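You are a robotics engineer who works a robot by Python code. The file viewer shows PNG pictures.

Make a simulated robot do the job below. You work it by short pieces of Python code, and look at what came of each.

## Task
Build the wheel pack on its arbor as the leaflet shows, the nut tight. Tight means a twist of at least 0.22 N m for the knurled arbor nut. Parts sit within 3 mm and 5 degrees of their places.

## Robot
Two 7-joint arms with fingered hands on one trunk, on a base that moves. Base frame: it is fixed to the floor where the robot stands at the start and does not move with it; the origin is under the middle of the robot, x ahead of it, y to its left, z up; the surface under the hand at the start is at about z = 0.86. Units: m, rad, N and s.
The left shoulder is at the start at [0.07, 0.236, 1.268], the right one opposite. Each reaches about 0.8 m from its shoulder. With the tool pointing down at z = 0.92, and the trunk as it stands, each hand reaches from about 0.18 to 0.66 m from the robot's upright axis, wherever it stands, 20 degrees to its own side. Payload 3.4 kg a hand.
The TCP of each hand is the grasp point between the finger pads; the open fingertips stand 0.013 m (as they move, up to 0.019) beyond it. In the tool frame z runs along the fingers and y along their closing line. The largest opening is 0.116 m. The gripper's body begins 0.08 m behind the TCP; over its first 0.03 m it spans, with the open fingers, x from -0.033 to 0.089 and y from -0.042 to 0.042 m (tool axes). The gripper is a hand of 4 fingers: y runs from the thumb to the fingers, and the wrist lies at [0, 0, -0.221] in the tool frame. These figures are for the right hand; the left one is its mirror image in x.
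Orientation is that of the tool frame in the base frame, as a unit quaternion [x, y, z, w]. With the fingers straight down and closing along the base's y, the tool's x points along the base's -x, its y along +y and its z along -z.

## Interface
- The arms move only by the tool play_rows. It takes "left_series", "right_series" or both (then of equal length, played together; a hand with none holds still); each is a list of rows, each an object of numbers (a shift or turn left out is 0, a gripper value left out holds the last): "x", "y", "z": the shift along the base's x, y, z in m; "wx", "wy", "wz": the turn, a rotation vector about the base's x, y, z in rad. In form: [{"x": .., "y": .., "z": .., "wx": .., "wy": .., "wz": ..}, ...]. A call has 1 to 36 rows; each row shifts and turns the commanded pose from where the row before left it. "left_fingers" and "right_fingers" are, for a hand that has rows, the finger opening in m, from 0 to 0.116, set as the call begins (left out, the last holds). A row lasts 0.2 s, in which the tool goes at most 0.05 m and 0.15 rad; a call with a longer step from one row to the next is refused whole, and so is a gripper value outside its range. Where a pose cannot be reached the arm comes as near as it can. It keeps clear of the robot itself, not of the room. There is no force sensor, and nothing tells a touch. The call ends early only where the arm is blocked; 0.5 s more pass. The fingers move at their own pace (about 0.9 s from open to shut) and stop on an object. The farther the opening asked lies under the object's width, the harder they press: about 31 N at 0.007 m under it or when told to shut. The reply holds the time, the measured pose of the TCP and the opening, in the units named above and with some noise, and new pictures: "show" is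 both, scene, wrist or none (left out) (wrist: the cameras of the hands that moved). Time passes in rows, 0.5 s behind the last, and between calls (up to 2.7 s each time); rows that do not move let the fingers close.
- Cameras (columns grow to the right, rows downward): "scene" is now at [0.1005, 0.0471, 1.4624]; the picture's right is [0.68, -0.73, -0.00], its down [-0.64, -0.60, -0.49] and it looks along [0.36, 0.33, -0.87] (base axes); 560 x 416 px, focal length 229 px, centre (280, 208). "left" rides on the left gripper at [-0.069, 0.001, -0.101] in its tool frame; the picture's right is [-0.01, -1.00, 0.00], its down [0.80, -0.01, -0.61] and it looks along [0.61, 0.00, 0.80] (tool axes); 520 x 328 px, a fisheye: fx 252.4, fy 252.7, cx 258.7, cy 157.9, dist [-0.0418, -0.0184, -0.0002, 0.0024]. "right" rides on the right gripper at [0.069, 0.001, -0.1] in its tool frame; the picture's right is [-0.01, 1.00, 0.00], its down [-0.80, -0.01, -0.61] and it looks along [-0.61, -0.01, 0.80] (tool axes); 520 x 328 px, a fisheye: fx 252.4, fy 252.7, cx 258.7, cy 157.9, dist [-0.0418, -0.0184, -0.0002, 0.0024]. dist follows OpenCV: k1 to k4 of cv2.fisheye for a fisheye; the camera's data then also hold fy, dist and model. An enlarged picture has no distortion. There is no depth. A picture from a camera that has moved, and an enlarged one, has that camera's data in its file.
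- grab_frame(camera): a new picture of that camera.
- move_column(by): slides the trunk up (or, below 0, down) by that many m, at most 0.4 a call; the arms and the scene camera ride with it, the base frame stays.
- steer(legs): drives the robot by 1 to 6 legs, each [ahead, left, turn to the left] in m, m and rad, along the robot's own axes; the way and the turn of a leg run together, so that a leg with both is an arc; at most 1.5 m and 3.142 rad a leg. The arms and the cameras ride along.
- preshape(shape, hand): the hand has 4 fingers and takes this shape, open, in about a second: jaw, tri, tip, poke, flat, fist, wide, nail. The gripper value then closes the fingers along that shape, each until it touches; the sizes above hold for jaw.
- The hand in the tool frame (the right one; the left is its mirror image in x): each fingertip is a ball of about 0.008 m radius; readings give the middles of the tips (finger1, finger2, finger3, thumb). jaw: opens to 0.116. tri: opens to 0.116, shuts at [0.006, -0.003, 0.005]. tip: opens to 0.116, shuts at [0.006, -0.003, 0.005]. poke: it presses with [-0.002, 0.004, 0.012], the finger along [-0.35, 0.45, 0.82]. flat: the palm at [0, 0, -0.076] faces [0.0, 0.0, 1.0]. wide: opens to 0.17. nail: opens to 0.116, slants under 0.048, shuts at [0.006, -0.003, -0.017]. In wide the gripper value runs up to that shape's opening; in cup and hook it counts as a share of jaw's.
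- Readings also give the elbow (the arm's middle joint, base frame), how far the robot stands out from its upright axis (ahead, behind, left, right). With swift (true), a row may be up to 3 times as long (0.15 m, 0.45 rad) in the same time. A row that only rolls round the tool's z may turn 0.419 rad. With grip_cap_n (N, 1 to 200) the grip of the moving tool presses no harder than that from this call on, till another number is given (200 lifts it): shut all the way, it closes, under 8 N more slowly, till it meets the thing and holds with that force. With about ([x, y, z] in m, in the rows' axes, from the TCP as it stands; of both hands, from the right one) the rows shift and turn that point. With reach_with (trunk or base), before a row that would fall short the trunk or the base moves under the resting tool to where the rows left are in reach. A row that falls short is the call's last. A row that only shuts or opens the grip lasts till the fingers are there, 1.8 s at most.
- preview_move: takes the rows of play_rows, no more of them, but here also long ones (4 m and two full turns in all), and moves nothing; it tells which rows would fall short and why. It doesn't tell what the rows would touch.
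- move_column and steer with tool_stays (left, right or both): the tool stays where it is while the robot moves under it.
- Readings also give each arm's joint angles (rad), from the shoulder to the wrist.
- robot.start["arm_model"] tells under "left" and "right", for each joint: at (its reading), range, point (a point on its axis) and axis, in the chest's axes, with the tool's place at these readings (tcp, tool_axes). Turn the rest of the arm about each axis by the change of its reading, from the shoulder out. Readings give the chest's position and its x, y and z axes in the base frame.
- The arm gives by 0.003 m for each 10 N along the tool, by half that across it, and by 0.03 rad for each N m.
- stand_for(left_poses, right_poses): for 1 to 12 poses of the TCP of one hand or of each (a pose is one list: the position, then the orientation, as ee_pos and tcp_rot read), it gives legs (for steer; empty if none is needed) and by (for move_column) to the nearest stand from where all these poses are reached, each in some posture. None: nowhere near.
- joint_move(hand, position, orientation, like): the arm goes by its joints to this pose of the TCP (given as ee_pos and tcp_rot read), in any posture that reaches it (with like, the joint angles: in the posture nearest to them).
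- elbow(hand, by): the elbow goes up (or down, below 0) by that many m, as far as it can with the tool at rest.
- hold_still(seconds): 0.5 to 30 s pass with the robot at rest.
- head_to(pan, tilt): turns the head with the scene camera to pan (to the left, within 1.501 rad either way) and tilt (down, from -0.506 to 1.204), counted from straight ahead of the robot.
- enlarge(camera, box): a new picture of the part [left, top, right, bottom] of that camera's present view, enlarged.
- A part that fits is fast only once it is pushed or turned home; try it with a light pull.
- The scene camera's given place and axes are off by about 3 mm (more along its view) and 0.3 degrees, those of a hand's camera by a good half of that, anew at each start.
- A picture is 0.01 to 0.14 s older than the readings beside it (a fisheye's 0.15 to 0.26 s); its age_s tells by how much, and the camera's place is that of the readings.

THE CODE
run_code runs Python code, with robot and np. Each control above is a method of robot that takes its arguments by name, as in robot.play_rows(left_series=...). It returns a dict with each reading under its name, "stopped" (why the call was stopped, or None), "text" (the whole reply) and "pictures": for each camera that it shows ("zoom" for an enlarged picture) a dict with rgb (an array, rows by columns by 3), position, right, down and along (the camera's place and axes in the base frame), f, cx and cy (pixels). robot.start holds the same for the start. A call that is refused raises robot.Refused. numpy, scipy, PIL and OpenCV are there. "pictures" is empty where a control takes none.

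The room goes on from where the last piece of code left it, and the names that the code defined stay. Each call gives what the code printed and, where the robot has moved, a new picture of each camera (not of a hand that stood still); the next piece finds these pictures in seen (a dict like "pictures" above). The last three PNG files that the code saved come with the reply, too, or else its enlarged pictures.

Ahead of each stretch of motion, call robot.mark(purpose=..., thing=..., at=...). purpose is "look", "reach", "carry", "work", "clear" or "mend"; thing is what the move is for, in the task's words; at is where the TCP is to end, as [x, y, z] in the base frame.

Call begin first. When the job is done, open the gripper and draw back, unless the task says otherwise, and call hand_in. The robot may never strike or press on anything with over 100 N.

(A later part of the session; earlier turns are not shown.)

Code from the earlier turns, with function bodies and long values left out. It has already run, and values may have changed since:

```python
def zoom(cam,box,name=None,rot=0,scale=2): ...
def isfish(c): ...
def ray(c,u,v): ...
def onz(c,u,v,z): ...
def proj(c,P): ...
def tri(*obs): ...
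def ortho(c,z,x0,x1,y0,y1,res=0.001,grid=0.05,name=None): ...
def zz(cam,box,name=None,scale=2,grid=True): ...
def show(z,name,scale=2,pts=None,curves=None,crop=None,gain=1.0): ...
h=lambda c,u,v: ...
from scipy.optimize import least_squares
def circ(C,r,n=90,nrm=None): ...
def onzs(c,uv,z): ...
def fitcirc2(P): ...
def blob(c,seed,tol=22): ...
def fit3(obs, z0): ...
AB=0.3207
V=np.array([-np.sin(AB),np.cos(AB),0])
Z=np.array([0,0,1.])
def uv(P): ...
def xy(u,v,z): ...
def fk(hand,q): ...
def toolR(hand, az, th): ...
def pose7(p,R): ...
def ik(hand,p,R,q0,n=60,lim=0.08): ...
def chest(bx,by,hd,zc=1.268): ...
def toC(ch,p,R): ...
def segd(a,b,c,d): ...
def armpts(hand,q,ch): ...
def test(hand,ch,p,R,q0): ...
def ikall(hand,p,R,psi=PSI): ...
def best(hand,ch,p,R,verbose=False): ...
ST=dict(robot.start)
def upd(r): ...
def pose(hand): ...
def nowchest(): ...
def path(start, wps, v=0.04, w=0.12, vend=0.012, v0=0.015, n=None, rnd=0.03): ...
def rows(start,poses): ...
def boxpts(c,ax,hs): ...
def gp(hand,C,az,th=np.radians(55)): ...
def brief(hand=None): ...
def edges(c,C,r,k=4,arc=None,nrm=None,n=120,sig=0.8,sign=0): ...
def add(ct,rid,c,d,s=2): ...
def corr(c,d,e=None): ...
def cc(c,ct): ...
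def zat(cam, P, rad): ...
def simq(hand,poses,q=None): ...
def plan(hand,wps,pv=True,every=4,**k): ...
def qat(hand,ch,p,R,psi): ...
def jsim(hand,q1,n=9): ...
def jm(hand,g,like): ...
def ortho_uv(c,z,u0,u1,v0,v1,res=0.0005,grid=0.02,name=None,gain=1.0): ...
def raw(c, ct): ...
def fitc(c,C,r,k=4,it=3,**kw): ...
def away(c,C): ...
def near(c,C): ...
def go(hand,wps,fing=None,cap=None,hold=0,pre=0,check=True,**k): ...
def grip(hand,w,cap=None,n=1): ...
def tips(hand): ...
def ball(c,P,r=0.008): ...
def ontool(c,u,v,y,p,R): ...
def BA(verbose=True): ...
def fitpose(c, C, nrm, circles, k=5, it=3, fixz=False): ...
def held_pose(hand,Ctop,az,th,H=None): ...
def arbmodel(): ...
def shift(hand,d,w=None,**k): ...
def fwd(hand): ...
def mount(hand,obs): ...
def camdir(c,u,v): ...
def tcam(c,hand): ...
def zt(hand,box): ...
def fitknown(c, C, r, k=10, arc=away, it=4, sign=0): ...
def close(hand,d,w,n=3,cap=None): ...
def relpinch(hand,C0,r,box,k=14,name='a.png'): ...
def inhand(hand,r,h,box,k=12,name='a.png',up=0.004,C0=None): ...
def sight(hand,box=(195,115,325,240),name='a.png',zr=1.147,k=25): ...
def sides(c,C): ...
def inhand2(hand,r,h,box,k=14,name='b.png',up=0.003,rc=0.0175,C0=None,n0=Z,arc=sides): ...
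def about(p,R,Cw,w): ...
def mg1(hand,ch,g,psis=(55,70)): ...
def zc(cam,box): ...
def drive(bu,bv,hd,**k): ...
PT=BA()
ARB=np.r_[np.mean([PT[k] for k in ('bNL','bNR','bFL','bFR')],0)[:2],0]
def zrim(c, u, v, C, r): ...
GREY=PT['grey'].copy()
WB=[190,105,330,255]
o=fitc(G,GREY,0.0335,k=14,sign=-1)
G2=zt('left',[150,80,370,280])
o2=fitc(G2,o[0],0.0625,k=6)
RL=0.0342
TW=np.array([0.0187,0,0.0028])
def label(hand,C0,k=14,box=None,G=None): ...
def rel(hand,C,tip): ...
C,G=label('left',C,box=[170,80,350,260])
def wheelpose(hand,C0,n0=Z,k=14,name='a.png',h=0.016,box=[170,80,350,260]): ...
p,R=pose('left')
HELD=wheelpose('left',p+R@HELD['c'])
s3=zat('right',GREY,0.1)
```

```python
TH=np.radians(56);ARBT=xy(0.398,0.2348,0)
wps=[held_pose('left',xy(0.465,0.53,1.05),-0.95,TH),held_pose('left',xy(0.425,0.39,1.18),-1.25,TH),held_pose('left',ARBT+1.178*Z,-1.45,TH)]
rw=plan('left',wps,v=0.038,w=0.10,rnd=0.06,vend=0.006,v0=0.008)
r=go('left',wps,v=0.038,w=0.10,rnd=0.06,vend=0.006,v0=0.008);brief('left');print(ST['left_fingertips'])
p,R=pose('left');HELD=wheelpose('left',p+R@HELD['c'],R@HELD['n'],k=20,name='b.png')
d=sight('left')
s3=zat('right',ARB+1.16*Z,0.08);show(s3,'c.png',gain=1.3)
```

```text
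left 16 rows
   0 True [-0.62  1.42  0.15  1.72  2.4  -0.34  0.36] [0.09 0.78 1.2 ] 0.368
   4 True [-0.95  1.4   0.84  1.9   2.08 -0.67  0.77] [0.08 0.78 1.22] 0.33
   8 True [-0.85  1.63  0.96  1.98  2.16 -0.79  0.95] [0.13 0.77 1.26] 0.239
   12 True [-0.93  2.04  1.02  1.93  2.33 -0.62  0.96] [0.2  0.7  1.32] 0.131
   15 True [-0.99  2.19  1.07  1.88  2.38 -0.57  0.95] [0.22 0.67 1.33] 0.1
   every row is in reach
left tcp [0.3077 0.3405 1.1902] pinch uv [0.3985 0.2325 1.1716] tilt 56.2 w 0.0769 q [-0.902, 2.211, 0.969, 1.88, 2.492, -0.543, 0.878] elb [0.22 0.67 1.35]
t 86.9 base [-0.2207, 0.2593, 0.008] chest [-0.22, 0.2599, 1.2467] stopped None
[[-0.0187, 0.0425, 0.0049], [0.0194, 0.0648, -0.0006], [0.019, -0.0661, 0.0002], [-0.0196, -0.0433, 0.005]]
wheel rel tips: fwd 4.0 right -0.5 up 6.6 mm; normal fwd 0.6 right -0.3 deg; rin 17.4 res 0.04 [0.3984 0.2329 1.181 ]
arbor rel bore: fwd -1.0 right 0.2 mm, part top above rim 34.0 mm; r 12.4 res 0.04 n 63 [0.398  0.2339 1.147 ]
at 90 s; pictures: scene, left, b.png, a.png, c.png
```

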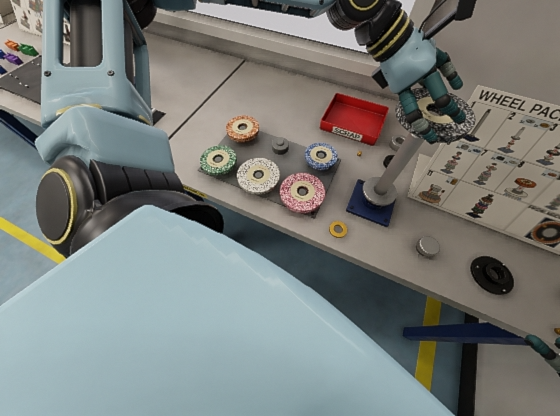

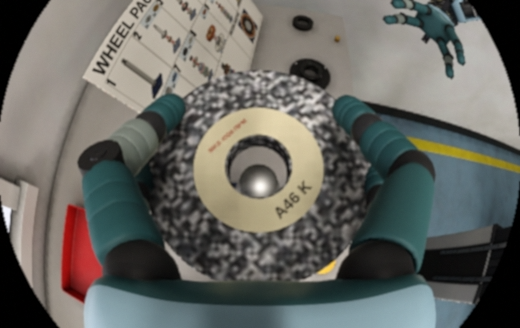

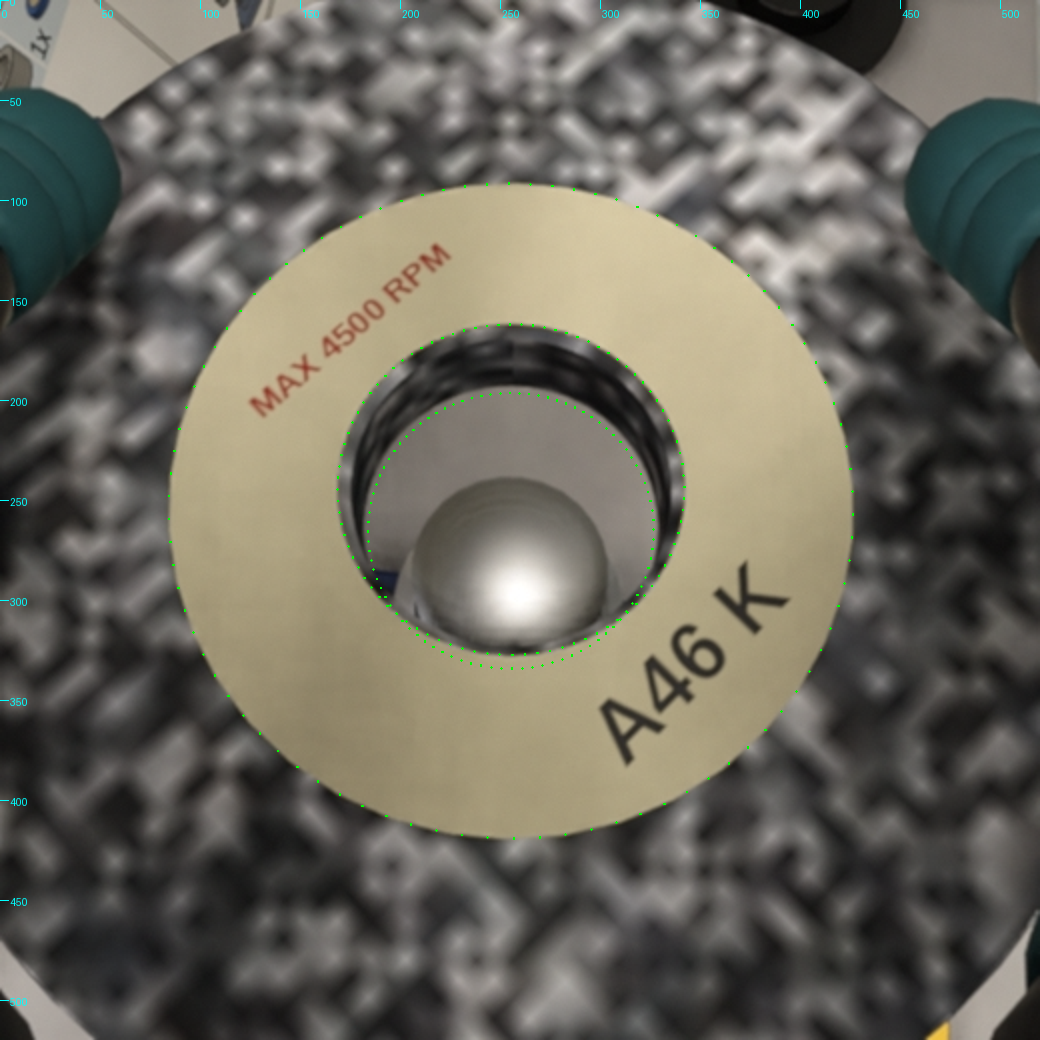

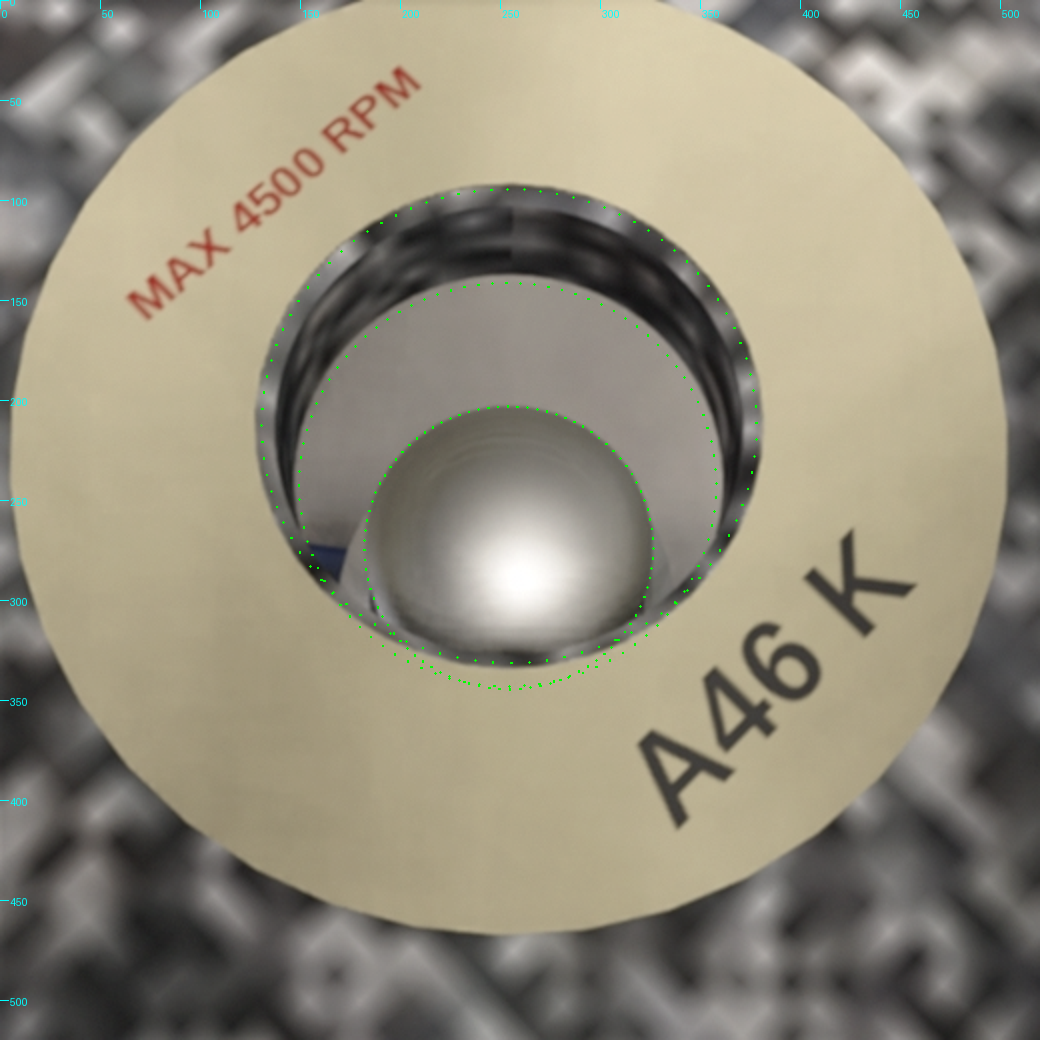

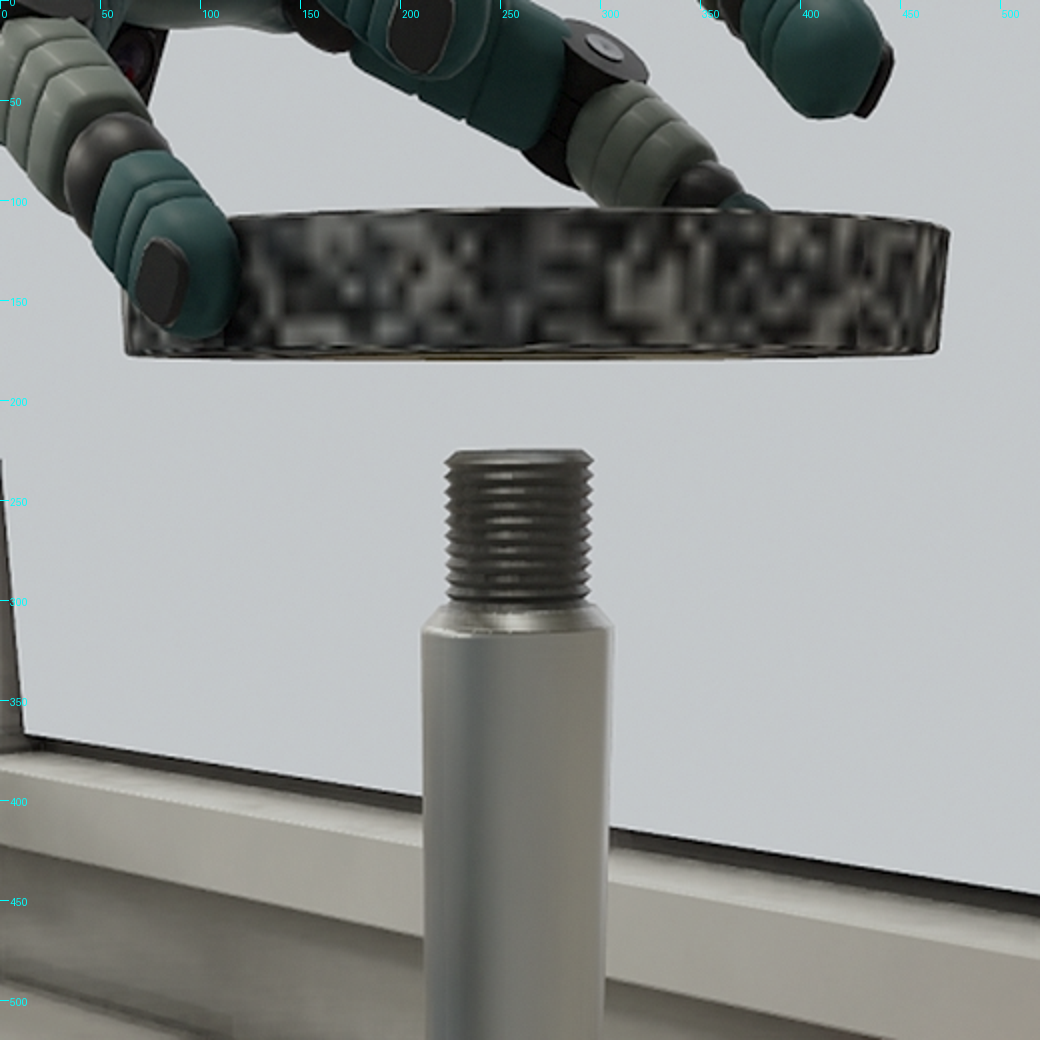

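```python
d=sight('left',zr=1.151,name=None)
p,R=pose('left');f,rt=fwd('left')
r=go('left',[(p+d-0.008*Z,R),(p+d-0.085*Z,R)],v=0.014,v0=0.005,vend=0.010,rnd=0.002);brief('left');print(ST['left_fingertips'])
def shaft(hand,name='a.png',box=[170,80,350,260]):
    # place of the shaft's axis from its two silhouette edges in the hand camera, against the held bore
    p,R=pose(hand);G=zt(hand,box);C=p+R@HELD['c'];show(G,name,curves=[circ(C,0.017),circ(C,HELD['r'])]);return G
G=shaft('left')
s3=zat('right',ARB+1.09*Z,0.08);show(s3,'c.png',gain=1.3)
```

```text
arbor rel bore: fwd -2.0 right 0.2 mm, part top above rim 30.0 mm; r 12.1 res 0.04 n 63 [0.3979 0.2348 1.151 ]
Traceback (most recent call last):
  File "code70", line 2, in <module>
    d=sight('left',zr=1.151,name=None)
  File "code55", line 14, in sight
    show(G,name,curves=[circ(A,r),circ(C,0.017),circ(C-HELD['h']*Z,0.016)],gain=1.2);return d*[1,1,0]
    ~~~~^^^^^^^^^^^^^^^^^^^^^^^^^^^^^^^^^^^^^^^^^^^^^^^^^^^^^^^^^^^^^^^^^^^^^^^^^^^^
  File "code7", line 22, in show
    im.save(name)
    ~~~~~~~^^^^^^
ValueError: unknown file extension:
at 92 s; pictures: 217_zoom.png
```

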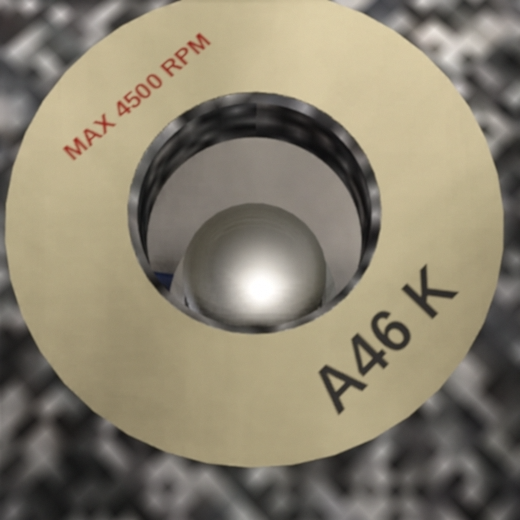

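```python
_show=show
def show(z,name,*a,**k):
    if name: _show(z,name,*a,**k)
p,R=pose('left');f,rt=fwd('left');d=-0.002*f+0.0002*rt
r=go('left',[(p+d-0.008*Z,R),(p+d-0.085*Z,R)],v=0.014,v0=0.005,vend=0.010,rnd=0.002);brief('left');print(ST['left_fingertips'])
def shaft(hand,name='a.png',box=[170,80,350,260]):
    p,R=pose(hand);G=zt(hand,box);C=p+R@HELD['c'];show(G,name,curves=[circ(C,0.017),circ(C,HELD['r'])]);return G
G=shaft('left')
s3=zat('right',ARB+1.09*Z,0.08);show(s3,'c.png',gain=1.3)
```

```text
left tcp [0.3053 0.3439 1.1004] pinch uv [0.3973 0.2364 1.0818] tilt 56.3 w 0.0769 q [-1.107, 2.192, 0.944, 1.909, 2.456, -0.386, 0.735] elb [0.23 0.67 1.31]
t 95.8 base [-0.2207, 0.2593, 0.008] chest [-0.2181, 0.2599, 1.2462] stopped None
[[-0.0187, 0.0425, 0.0049], [0.0194, 0.0648, -0.0006], [0.019, -0.0661, 0.0002], [-0.0196, -0.0433, 0.005]]
at 97 s; pictures: scene, left, a.png, c.png
```

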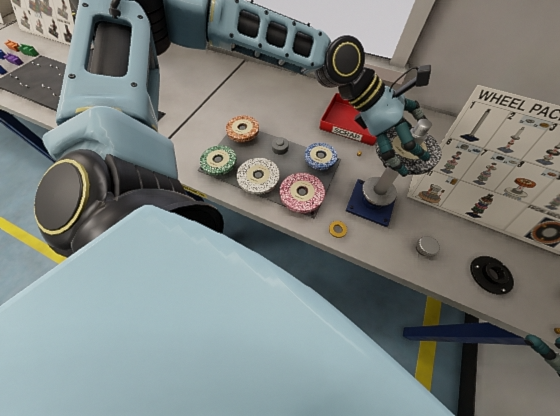

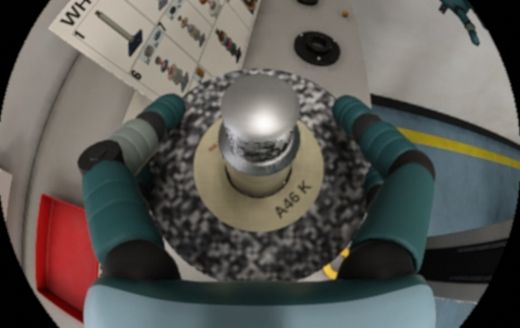

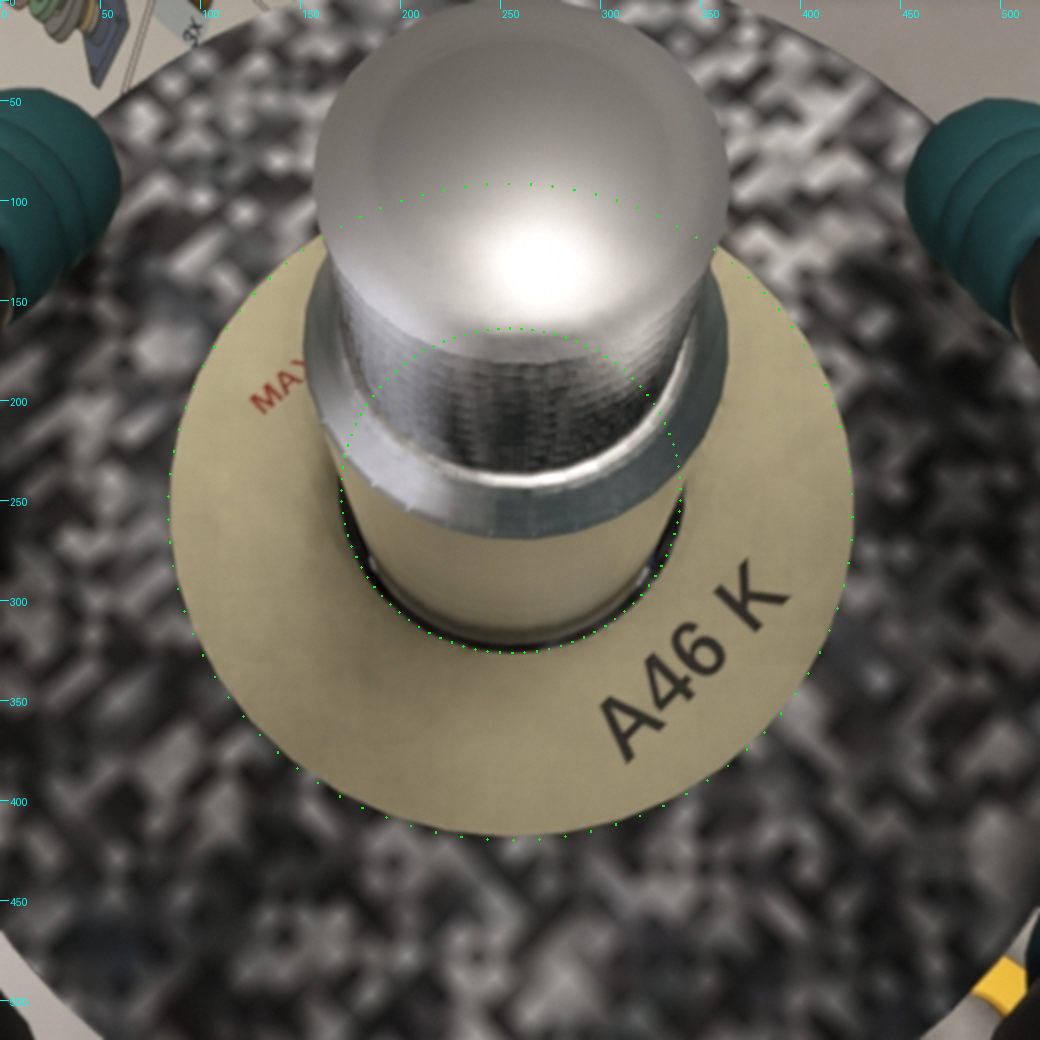

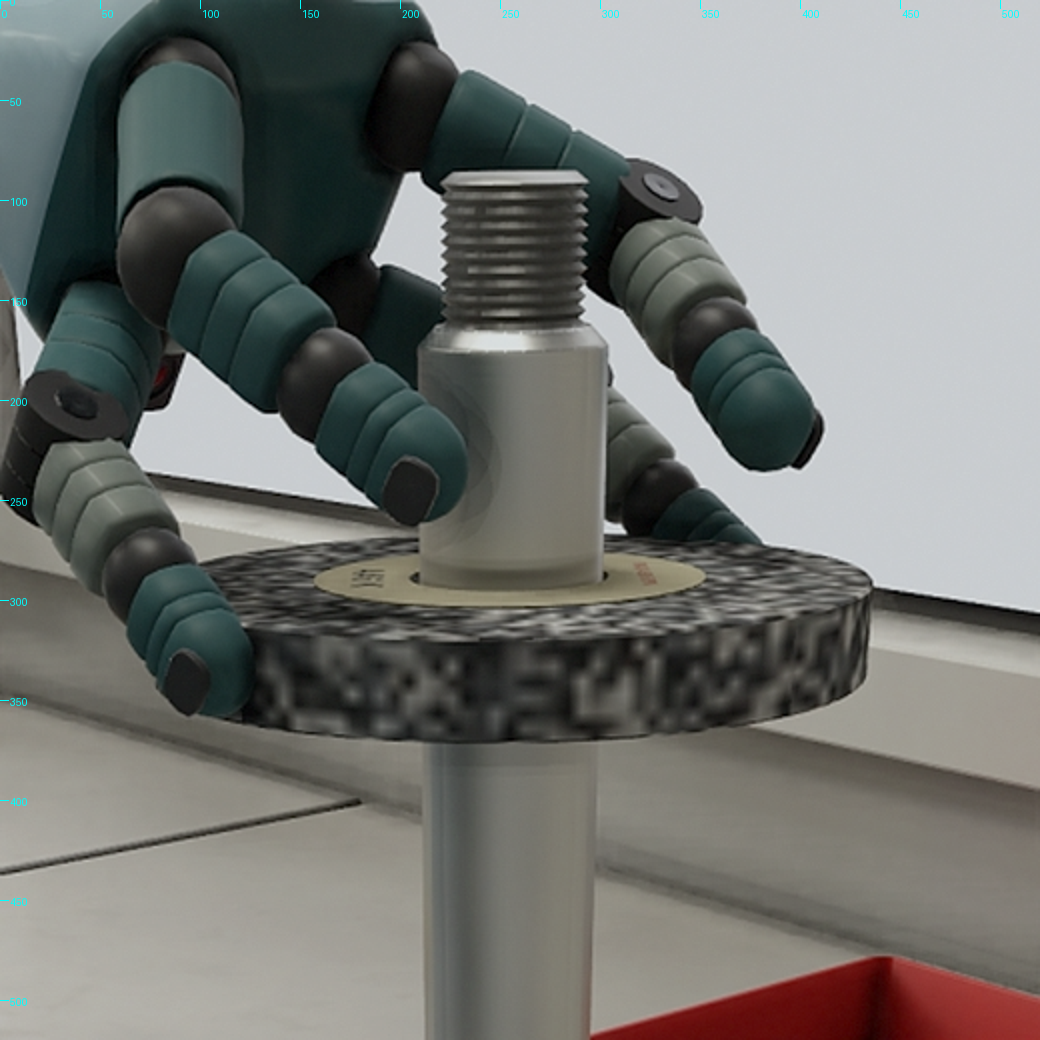

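```python
p,R=pose('left');C=p+R@HELD['c'];print(uv(C))
wps=[(p+(0.947-C[2])*Z,R)]
rw=plan('left',wps,v=0.022,v0=0.008,vend=0.003,every=1)
```

```text
[0.3971 0.2368 1.0911]
left 10 rows
   0 True [-1.12  2.19  0.93  1.91  2.48 -0.37  0.69] [0.23 0.67 1.31] 0.061
   1 True [-1.12  2.22  0.88  1.9   2.59 -0.33  0.58] [0.24 0.66 1.31] 0.061
   2 True [-1.12  2.26  0.81  1.88  2.79 -0.28  0.37] [0.24 0.65 1.31] 0.061
   3 False [-1.12  2.28  0.76  1.89  2.83 -0.24  0.32] [0.24 0.65 1.31] 0.063
   4 False [-1.12  2.3   0.73  1.91  2.83 -0.2   0.32] [0.25 0.64 1.31] 0.066
   5 False [-1.12  2.32  0.7   1.92  2.83 -0.16  0.32] [0.25 0.64 1.31] 0.068
   6 False [-1.12  2.34  0.67  1.92  2.83 -0.13  0.32] [0.25 0.63 1.32] 0.07
   7 False [-1.12  2.36  0.66  1.93  2.83 -0.11  0.33] [0.25 0.63 1.32] 0.072
   8 False [-1.12  2.37  0.65  1.93  2.83 -0.09  0.33] [0.25 0.63 1.32] 0.073
   9 False [-1.12  2.37  0.64  1.93  2.83 -0.09  0.33] [0.25 0.63 1.32] 0.073
   left hand would fall short: row 5, 6, 7, 8, 9 (row 5: joint 1, 5 at its end (1 is at the shoulder); short by 0.023 m and 0.0 rad; another posture of the arm reaches the last pose; with reach_with the robot looks for a place from which the rows are in reach)
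at 99 s; pictures: scene
```

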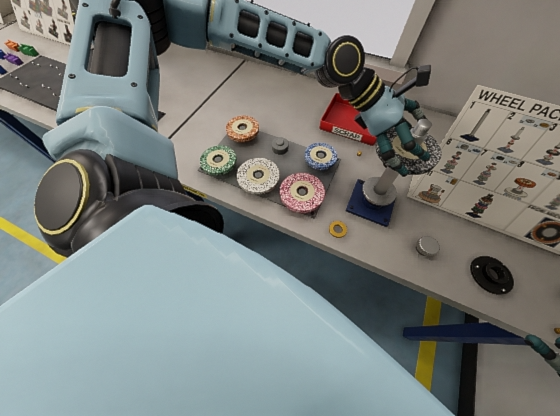

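```python
for da in (-0.35,-0.55,-0.75):
    p2,R2=about(p,R,C,Z*da);wps=[(p2+(0.947-C[2])*Z,R2)]
    print(da);rw=plan('left',wps,v=0.022,v0=0.008,vend=0.003,every=3)
```

```text
-0.35
left 10 rows
   0 True [-1.12  2.2   0.93  1.89  2.54 -0.39  0.63] [0.24 0.66 1.31] 0.061
   3 False [-1.12  2.29  0.79  1.83  2.83 -0.42  0.24] [0.25 0.65 1.31] 0.066
   6 False [-1.12  2.34  0.72  1.82  2.83 -0.44  0.15] [0.25 0.63 1.32] 0.076
   9 False [-1.12  2.36  0.69  1.82  2.83 -0.45  0.1 ] [0.25 0.63 1.32] 0.081
   left hand would fall short: row 4, 5, 6, 7, 8, 9 (row 4: joint 1, 5 at its end (1 is at the shoulder); short by 0.02 m and 0.052 rad; another posture of the arm reaches the last pose; with reach_with the robot looks for a place from which the rows are in reach)
-0.55
left 10 rows
   0 True [-1.12  2.2   0.93  1.88  2.57 -0.4   0.59] [0.24 0.66 1.31] 0.061
   3 False [-1.12  2.3   0.81  1.79  2.83 -0.51  0.2 ] [0.25 0.64 1.31] 0.068
   6 False [-1.12  2.36  0.74  1.76  2.83 -0.6   0.05] [0.25 0.63 1.32] 0.078
   9 False [-1.12  2.39  0.71  1.75  2.83 -0.64 -0.02] [0.25 0.62 1.32] 0.083
   left hand would fall short: row 3, 4, 5, 6, 7, 8, 9 (row 3: joint 1, 5 at its end (1 is at the shoulder); short by 0.007 m and 0.035 rad; another posture of the arm reaches the last pose; with reach_with the robot looks for a place from which the rows are in reach)
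-0.75
left 10 rows
   0 True [-1.12  2.21  0.92  1.87  2.6  -0.41  0.56] [0.24 0.66 1.31] 0.061
   3 False [-1.12  2.31  0.82  1.75  2.83 -0.6   0.15] [0.25 0.64 1.32] 0.069
   6 False [-1.12  2.39  0.75  1.7   2.83 -0.75 -0.05] [0.26 0.62 1.32] 0.079
   9 False [-1.12  2.43  0.72  1.68  2.83 -0.8  -0.14] [0.26 0.61 1.32] 0.083
   left hand would fall short: row 3, 4, 5, 6, 7, 8, 9 (row 3: joint 1, 5 at its end (1 is at the shoulder); short by 0.012 m and 0.052 rad; another posture of the arm reaches the last pose; with reach_with the robot looks for a place from which the rows are in reach)
at 103 s; pictures: scene
```

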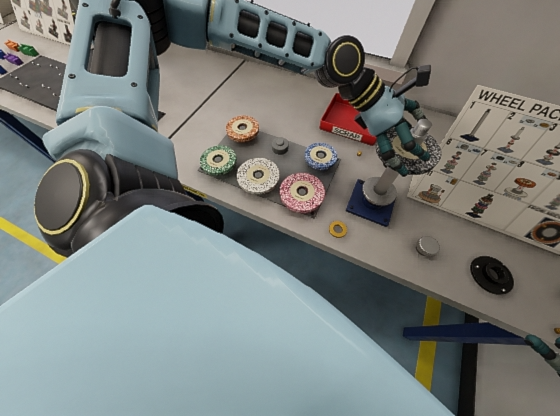

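```python
r=upd(robot.move_column(by=-0.128));brief()
G=shaft('left');p,R=pose('left');C=p+R@HELD['c'];print(uv(C))
s3=zat('right',ARB+0.95*Z,0.08);show(s3,'c.png',gain=1.3)
```

```text
left tcp [0.3066 0.3444 0.9726] pinch uv [0.3987 0.2365 0.954 ] tilt 56.3 w 0.0767 q [-1.107, 2.19, 0.944, 1.909, 2.454, -0.384, 0.735] elb [0.23 0.67 1.18]
right tcp [0.1687 0.0246 0.9714] pinch uv [ 0.1719 -0.0246  0.9529] tilt 95.0 w 0.1158 q [0.049, 1.772, -0.756, 2.011, 0.501, 1.096, 2.229] elb [-0.2  -0.19  1.16]
t 106.8 base [-0.2207, 0.2593, 0.008] chest [-0.2192, 0.2584, 1.1197] stopped None
[0.3985 0.2369 0.9633]
at 108 s; pictures: scene, right, left, a.png, c.png
```

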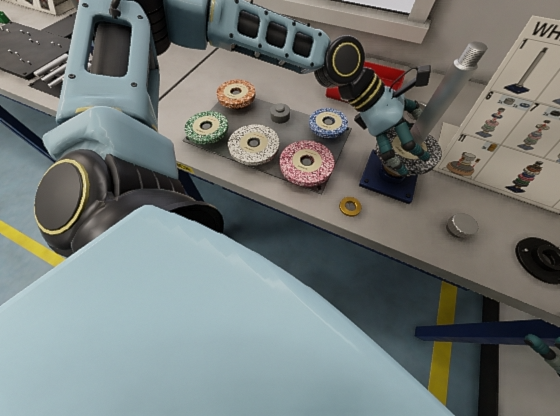

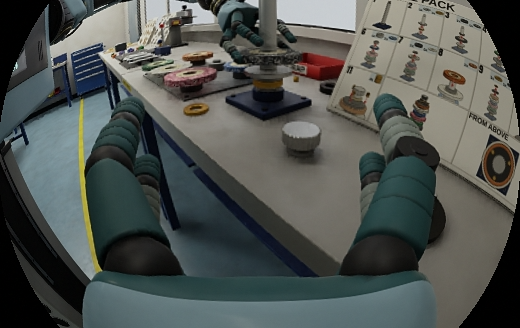

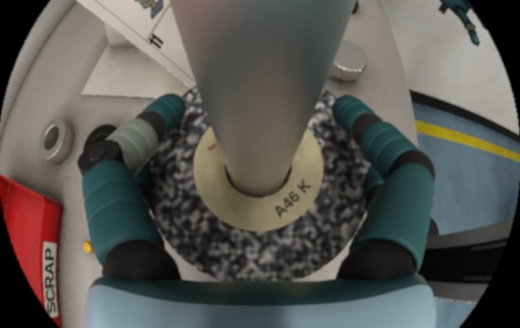

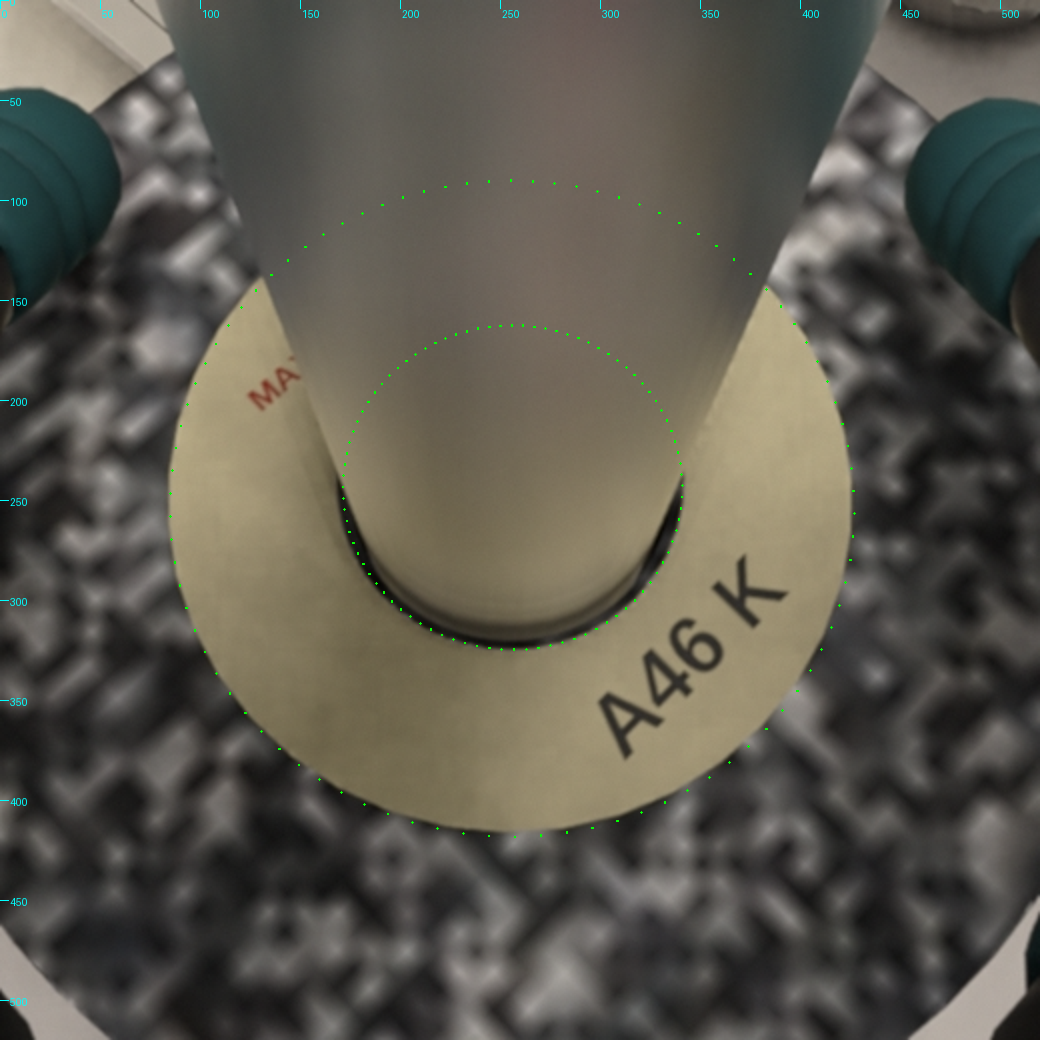

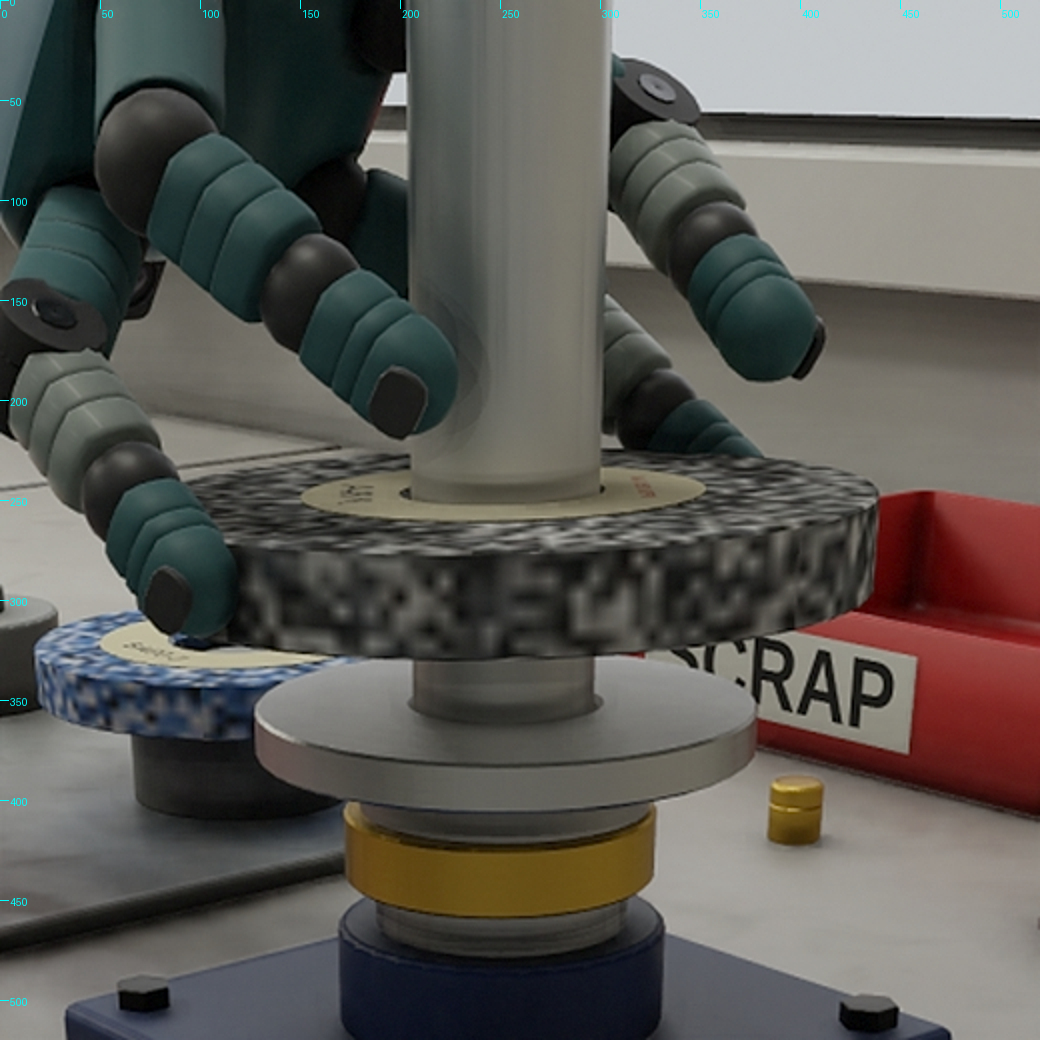

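```python
wt,wb=zrim(s3,250,554/2,ARB,0.0625),zrim(s3,250,658/2,ARB,0.0625);ft,fb=zrim(s3,252,766/2,ARB,0.044),zrim(s3,252,810/2,ARB,0.044)
print('wheel',wt,wb,'flange',ft,fb,'ring',zrim(s3,250,851/2,ARB,0.028),zrim(s3,250,917/2,ARB,0.028))
gap=wb-ft-0.0005;print(gap)
r=shift('left',-gap*Z,v=0.007,v0=0.004,vend=0.002);brief('left')
s3=zat('right',ARB+0.94*Z,0.08);show(s3,'c.png',gain=1.3)
```

```text
wheel 0.9634 0.9488 flange 0.9284 0.9215 ring 0.9104 0.8991
0.019899999999999973
left tcp [0.3058 0.3453 0.9553] pinch uv [0.3983 0.2376 0.9367] tilt 56.3 w 0.0767 q [-1.164, 2.192, 0.953, 1.899, 2.454, -0.358, 0.695] elb [0.23 0.67 1.18]
t 111.1 base [-0.2207, 0.2593, 0.008] chest [-0.2203, 0.2584, 1.1202] stopped None
at 111 s; pictures: scene, left, c.png
```

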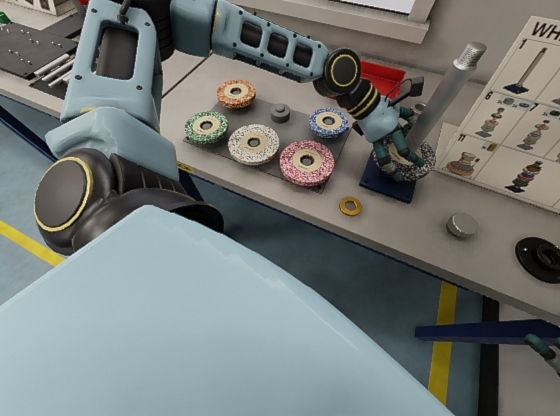

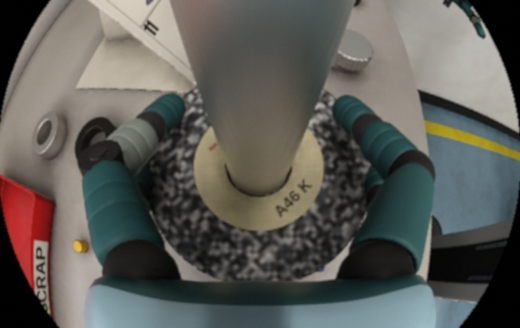

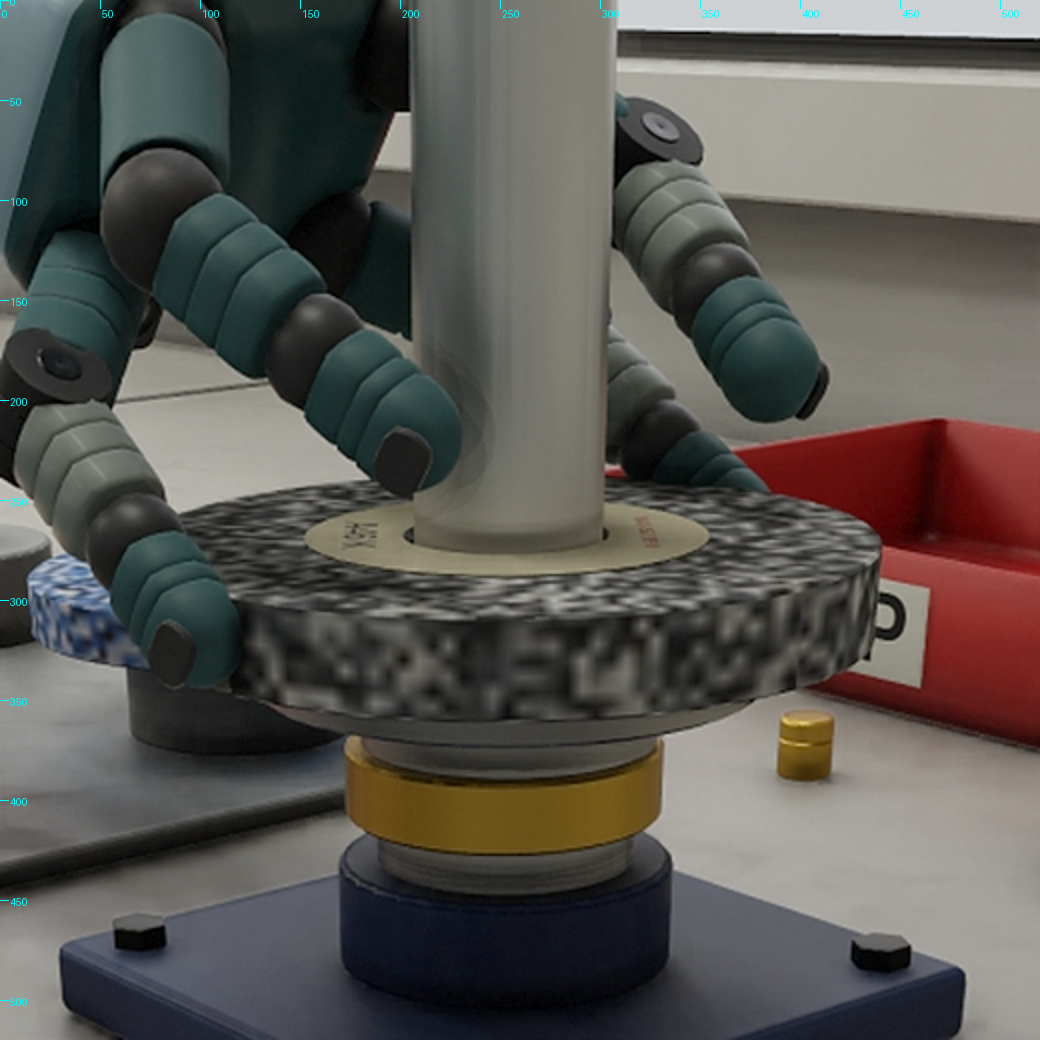

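```python
wb=zrim(s3,250,719/2,ARB,0.0625);fb=zrim(s3,252,746/2,ARB,0.044);print(wb,fb,wb-fb-0.0074)
g=wb-fb-0.0074
if g>0.001: r=upd(robot.move_column(by=-float(g)))
brief('left')
robot.mark(purpose='clear',thing='grey wheel',at=gp('left',xy(0.42,0.37,1.03),-1.3)[0].tolist())
p,R=pose('left');f,rt=fwd('left')
wps=[(p-0.004*f+0.022*Z,R),(p-0.09*f+0.06*Z,R),gp('left',xy(0.43,0.39,1.04),-1.3)]
rw=plan('left',wps,v=0.035,v0=0.008,rnd=0.02,every=2)
```

```text
0.9306 0.9218 0.0014000000000000297
left tcp [0.3059 0.3453 0.955 ] pinch uv [0.3984 0.2376 0.9364] tilt 56.3 w 0.0767 q [-1.166, 2.194, 0.953, 1.897, 2.452, -0.358, 0.695] elb [0.23 0.67 1.18]
t 114.1 base [-0.2207, 0.2593, 0.008] chest [-0.2211, 0.2585, 1.1193] stopped None
left 9 rows
   0 True [-1.12  2.19  0.93  1.9   2.5  -0.38  0.66] [0.23 0.67 1.18] 0.064
   2 True [-1.    2.05  0.89  1.96  2.48 -0.49  0.68] [0.2  0.7  1.18] 0.102
   4 True [-0.86  1.85  0.85  2.    2.42 -0.67  0.7 ] [0.17 0.74 1.17] 0.157
   6 True [-0.76  1.79  0.84  1.94  2.36 -0.77  0.79] [0.15 0.75 1.17] 0.192
   8 True [-0.72  1.76  0.84  1.9   2.33 -0.83  0.83] [0.15 0.75 1.16] 0.211
   every row is in reach
at 114 s; pictures: scene
```

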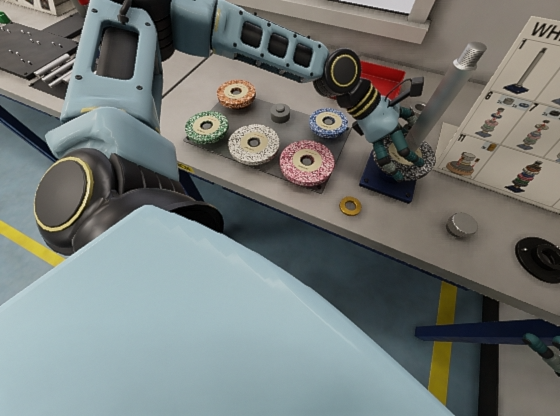

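```python
r=go('left',wps,v=0.035,v0=0.008,rnd=0.02,fing=0.145,pre=2);brief('left')
s3=zat('right',ARB+0.94*Z,0.08);show(s3,'c.png',gain=1.3)
BL1=PT['black1'].copy()
robot.mark(purpose='reach',thing='black spacer',at=gp('left',BL1-0.005*Z,-0.95)[0].tolist())
r=upd(robot.move_column(by=0.09));r=upd(robot.preshape(shape='jaw',hand='left'));brief('left')
g1=gp('left',BL1+0.10*Z+0.02*V,-0.95)
print(qat('left',nowchest(),*gp('left',BL1,-0.95),60))
ql=[q for q,m in qat('left',nowchest(),*g1,60)[0] if q[5]<0][0];print(ql);jsim('left',ql)
```

```text
left tcp [0.2873 0.5005 1.0559] pinch uv [0.4286 0.391  1.0375] tilt 54.8 w 0.1459 q [-0.749, 1.749, 0.881, 1.92, 2.302, -0.834, 0.857] elb [0.15 0.76 1.16]
t 121.0 base [-0.2207, 0.2593, 0.008] chest [-0.2216, 0.2607, 1.1199] stopped None
left tcp [0.2868 0.5006 1.1469] pinch uv [0.4281 0.3913 1.1285] tilt 54.7 w 0.1157 q [-0.773, 1.744, 0.899, 1.922, 2.297, -0.833, 0.855] elb [0.15 0.75 1.25]
t 123.6 base [-0.2207, 0.2593, 0.008] chest [-0.2199, 0.2605, 1.2124] stopped None
([(array([ 0.9 ,  0.45, -1.  ,  1.08,  1.21, -0.54,  1.25]), 0.86), (array([ 0.9 ,  0.45, -1.  ,  1.08, -1.93,  0.54, -1.9 ]), 0.86)], array([0.24, 0.55, 1.06]))
[ 0.98  0.59 -0.92  1.32  1.16 -0.75  1.42]
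  0.00 tcp [0.43 0.38 1.15] wr [0.38 0.56 1.28] el [0.15 0.75 1.25] arb 0.150
  0.12 tcp [0.48 0.46 1.13] wr [0.39 0.62 1.26] el [0.12 0.77 1.22] arb 0.238
  0.25 tcp [0.51 0.52 1.1 ] wr [0.39 0.67 1.22] el [0.11 0.77 1.19] arb 0.303
  0.38 tcp [0.53 0.54 1.06] wr [0.4  0.68 1.18] el [0.11 0.77 1.15] arb 0.333
  0.50 tcp [0.55 0.53 1.02] wr [0.42 0.67 1.13] el [0.12 0.75 1.11] arb 0.327
  0.62 tcp [0.56 0.48 0.98] wr [0.44 0.62 1.1 ] el [0.15 0.72 1.08] arb 0.290
  0.75 tcp [0.57 0.4  0.97] wr [0.46 0.55 1.09] el [0.18 0.68 1.07] arb 0.239
  0.88 tcp [0.58 0.31 0.97] wr [0.47 0.46 1.09] el [0.22 0.63 1.07] arb 0.189
  1.00 tcp [0.57 0.23 0.99] wr [0.47 0.37 1.12] el [0.25 0.58 1.09] arb 0.137
at 124 s; pictures: scene, right, left, c.png
```

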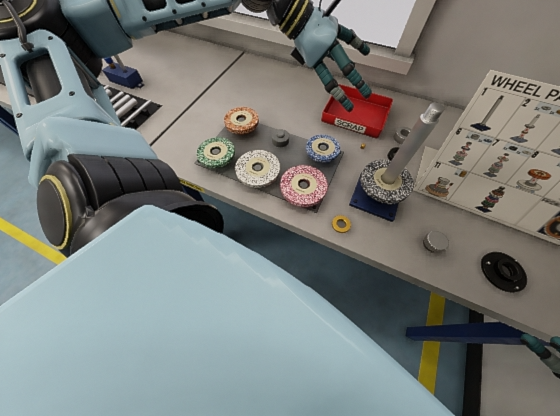

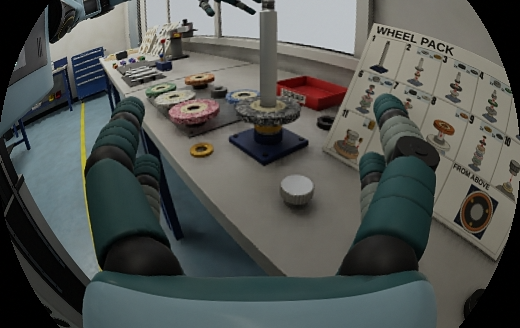

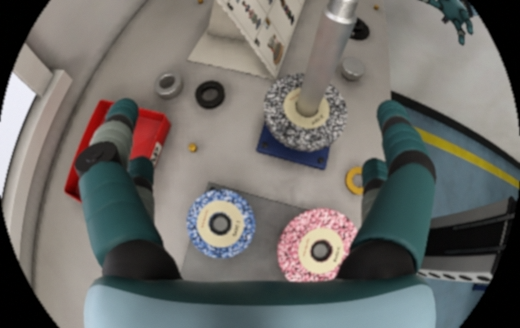

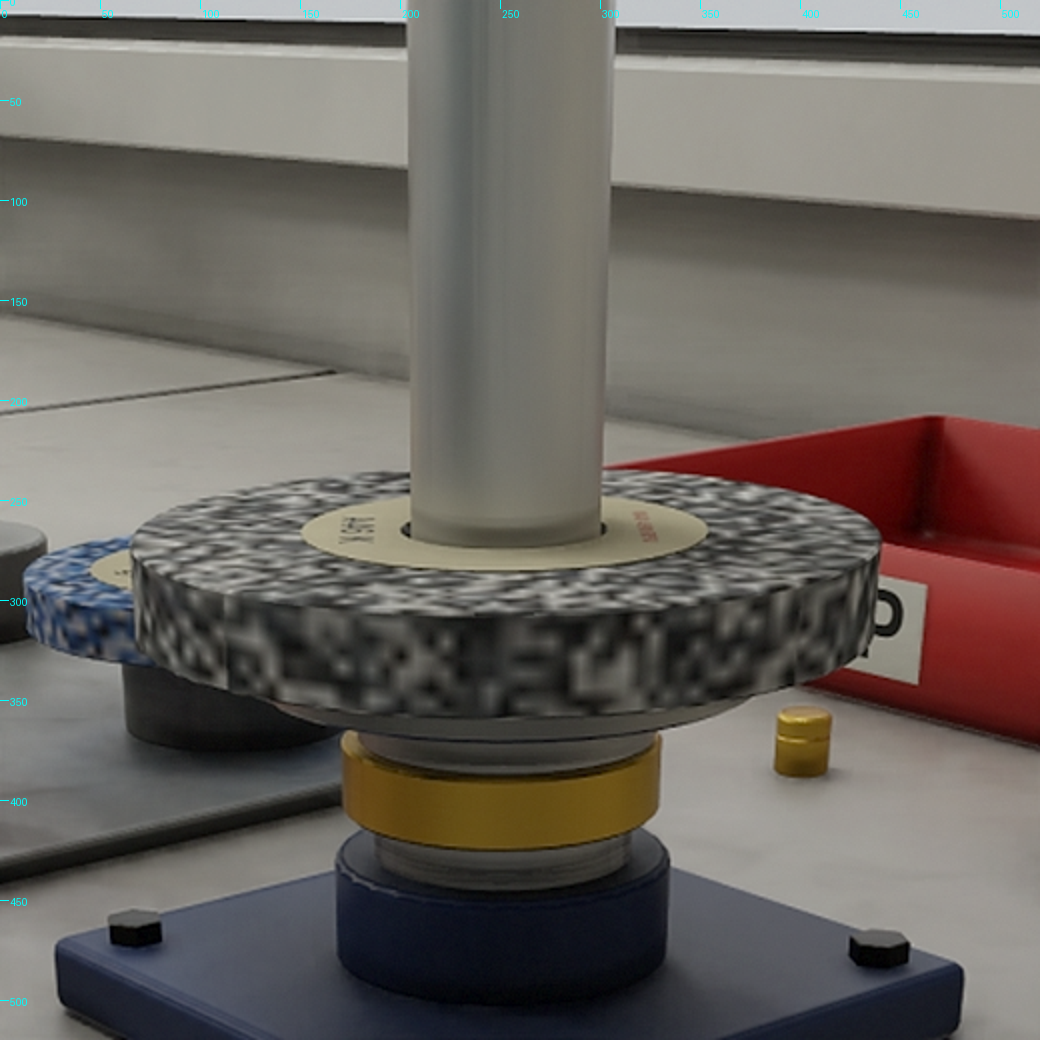

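```python
g1=gp('left',xy(0.565,0.27,1.03),-1.05)
ql=[q for q,m in qat('left',nowchest(),*g1,60)[0] if q[5]<0][0]
r=jm('left',g1,ql);brief('left')
r=go('left',[gp('left',BL1+0.035*Z,-1.05)],fing=0.072,v=0.035);brief('left');print(ST['left_fingertips'])
SB=[185,100,335,250]
G=zt('left',SB);print('given-fused',uv(G['pos_given']-G['position']))
o=fitc(G,BL1,0.028,k=16,arc=away(G,BL1));print(uv(o[0]),o[1:]);C,m,n=fitknown(G,o[0],0.028);print(uv(C))
show(G,'a.png',curves=[circ(C,0.028),circ(C-0.014*Z,0.016)],gain=1.8)
```

```text
left tcp [0.4559 0.4299 1.0479] pinch uv [0.5648 0.2702 1.0295] tilt 54.9 w 0.1158 q [1.005, 0.698, -0.805, 1.41, 1.347, -0.913, 1.25] elb [0.25 0.61 1.11]
t 127.1 base [-0.2207, 0.2593, 0.008] chest [-0.2198, 0.2596, 1.2109] stopped None
left tcp [0.4809 0.3754 0.9266] pinch uv [0.5713 0.2106 0.9082] tilt 55.0 w 0.0716 q [0.901, 0.454, -0.862, 1.108, 1.286, -0.695, 1.073] elb [0.24 0.55 1.07]
t 128.8 base [-0.2207, 0.2593, 0.008] chest [-0.2196, 0.2592, 1.2109] stopped None
[[-0.0187, 0.0438, 0.0051], [0.0194, 0.0439, 0.0052], [0.0194, -0.0434, 0.004], [-0.019, -0.0442, 0.004]]
given-fused [ 0.0002  0.0011 -0.0003]
[0.5707 0.2105 0.8739] (np.float64(0.027743235768026404), np.float64(3.922814159836724e-06), 71)
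[0.5708 0.2102 0.8725]
at 129 s; pictures: scene, left, a.png
```

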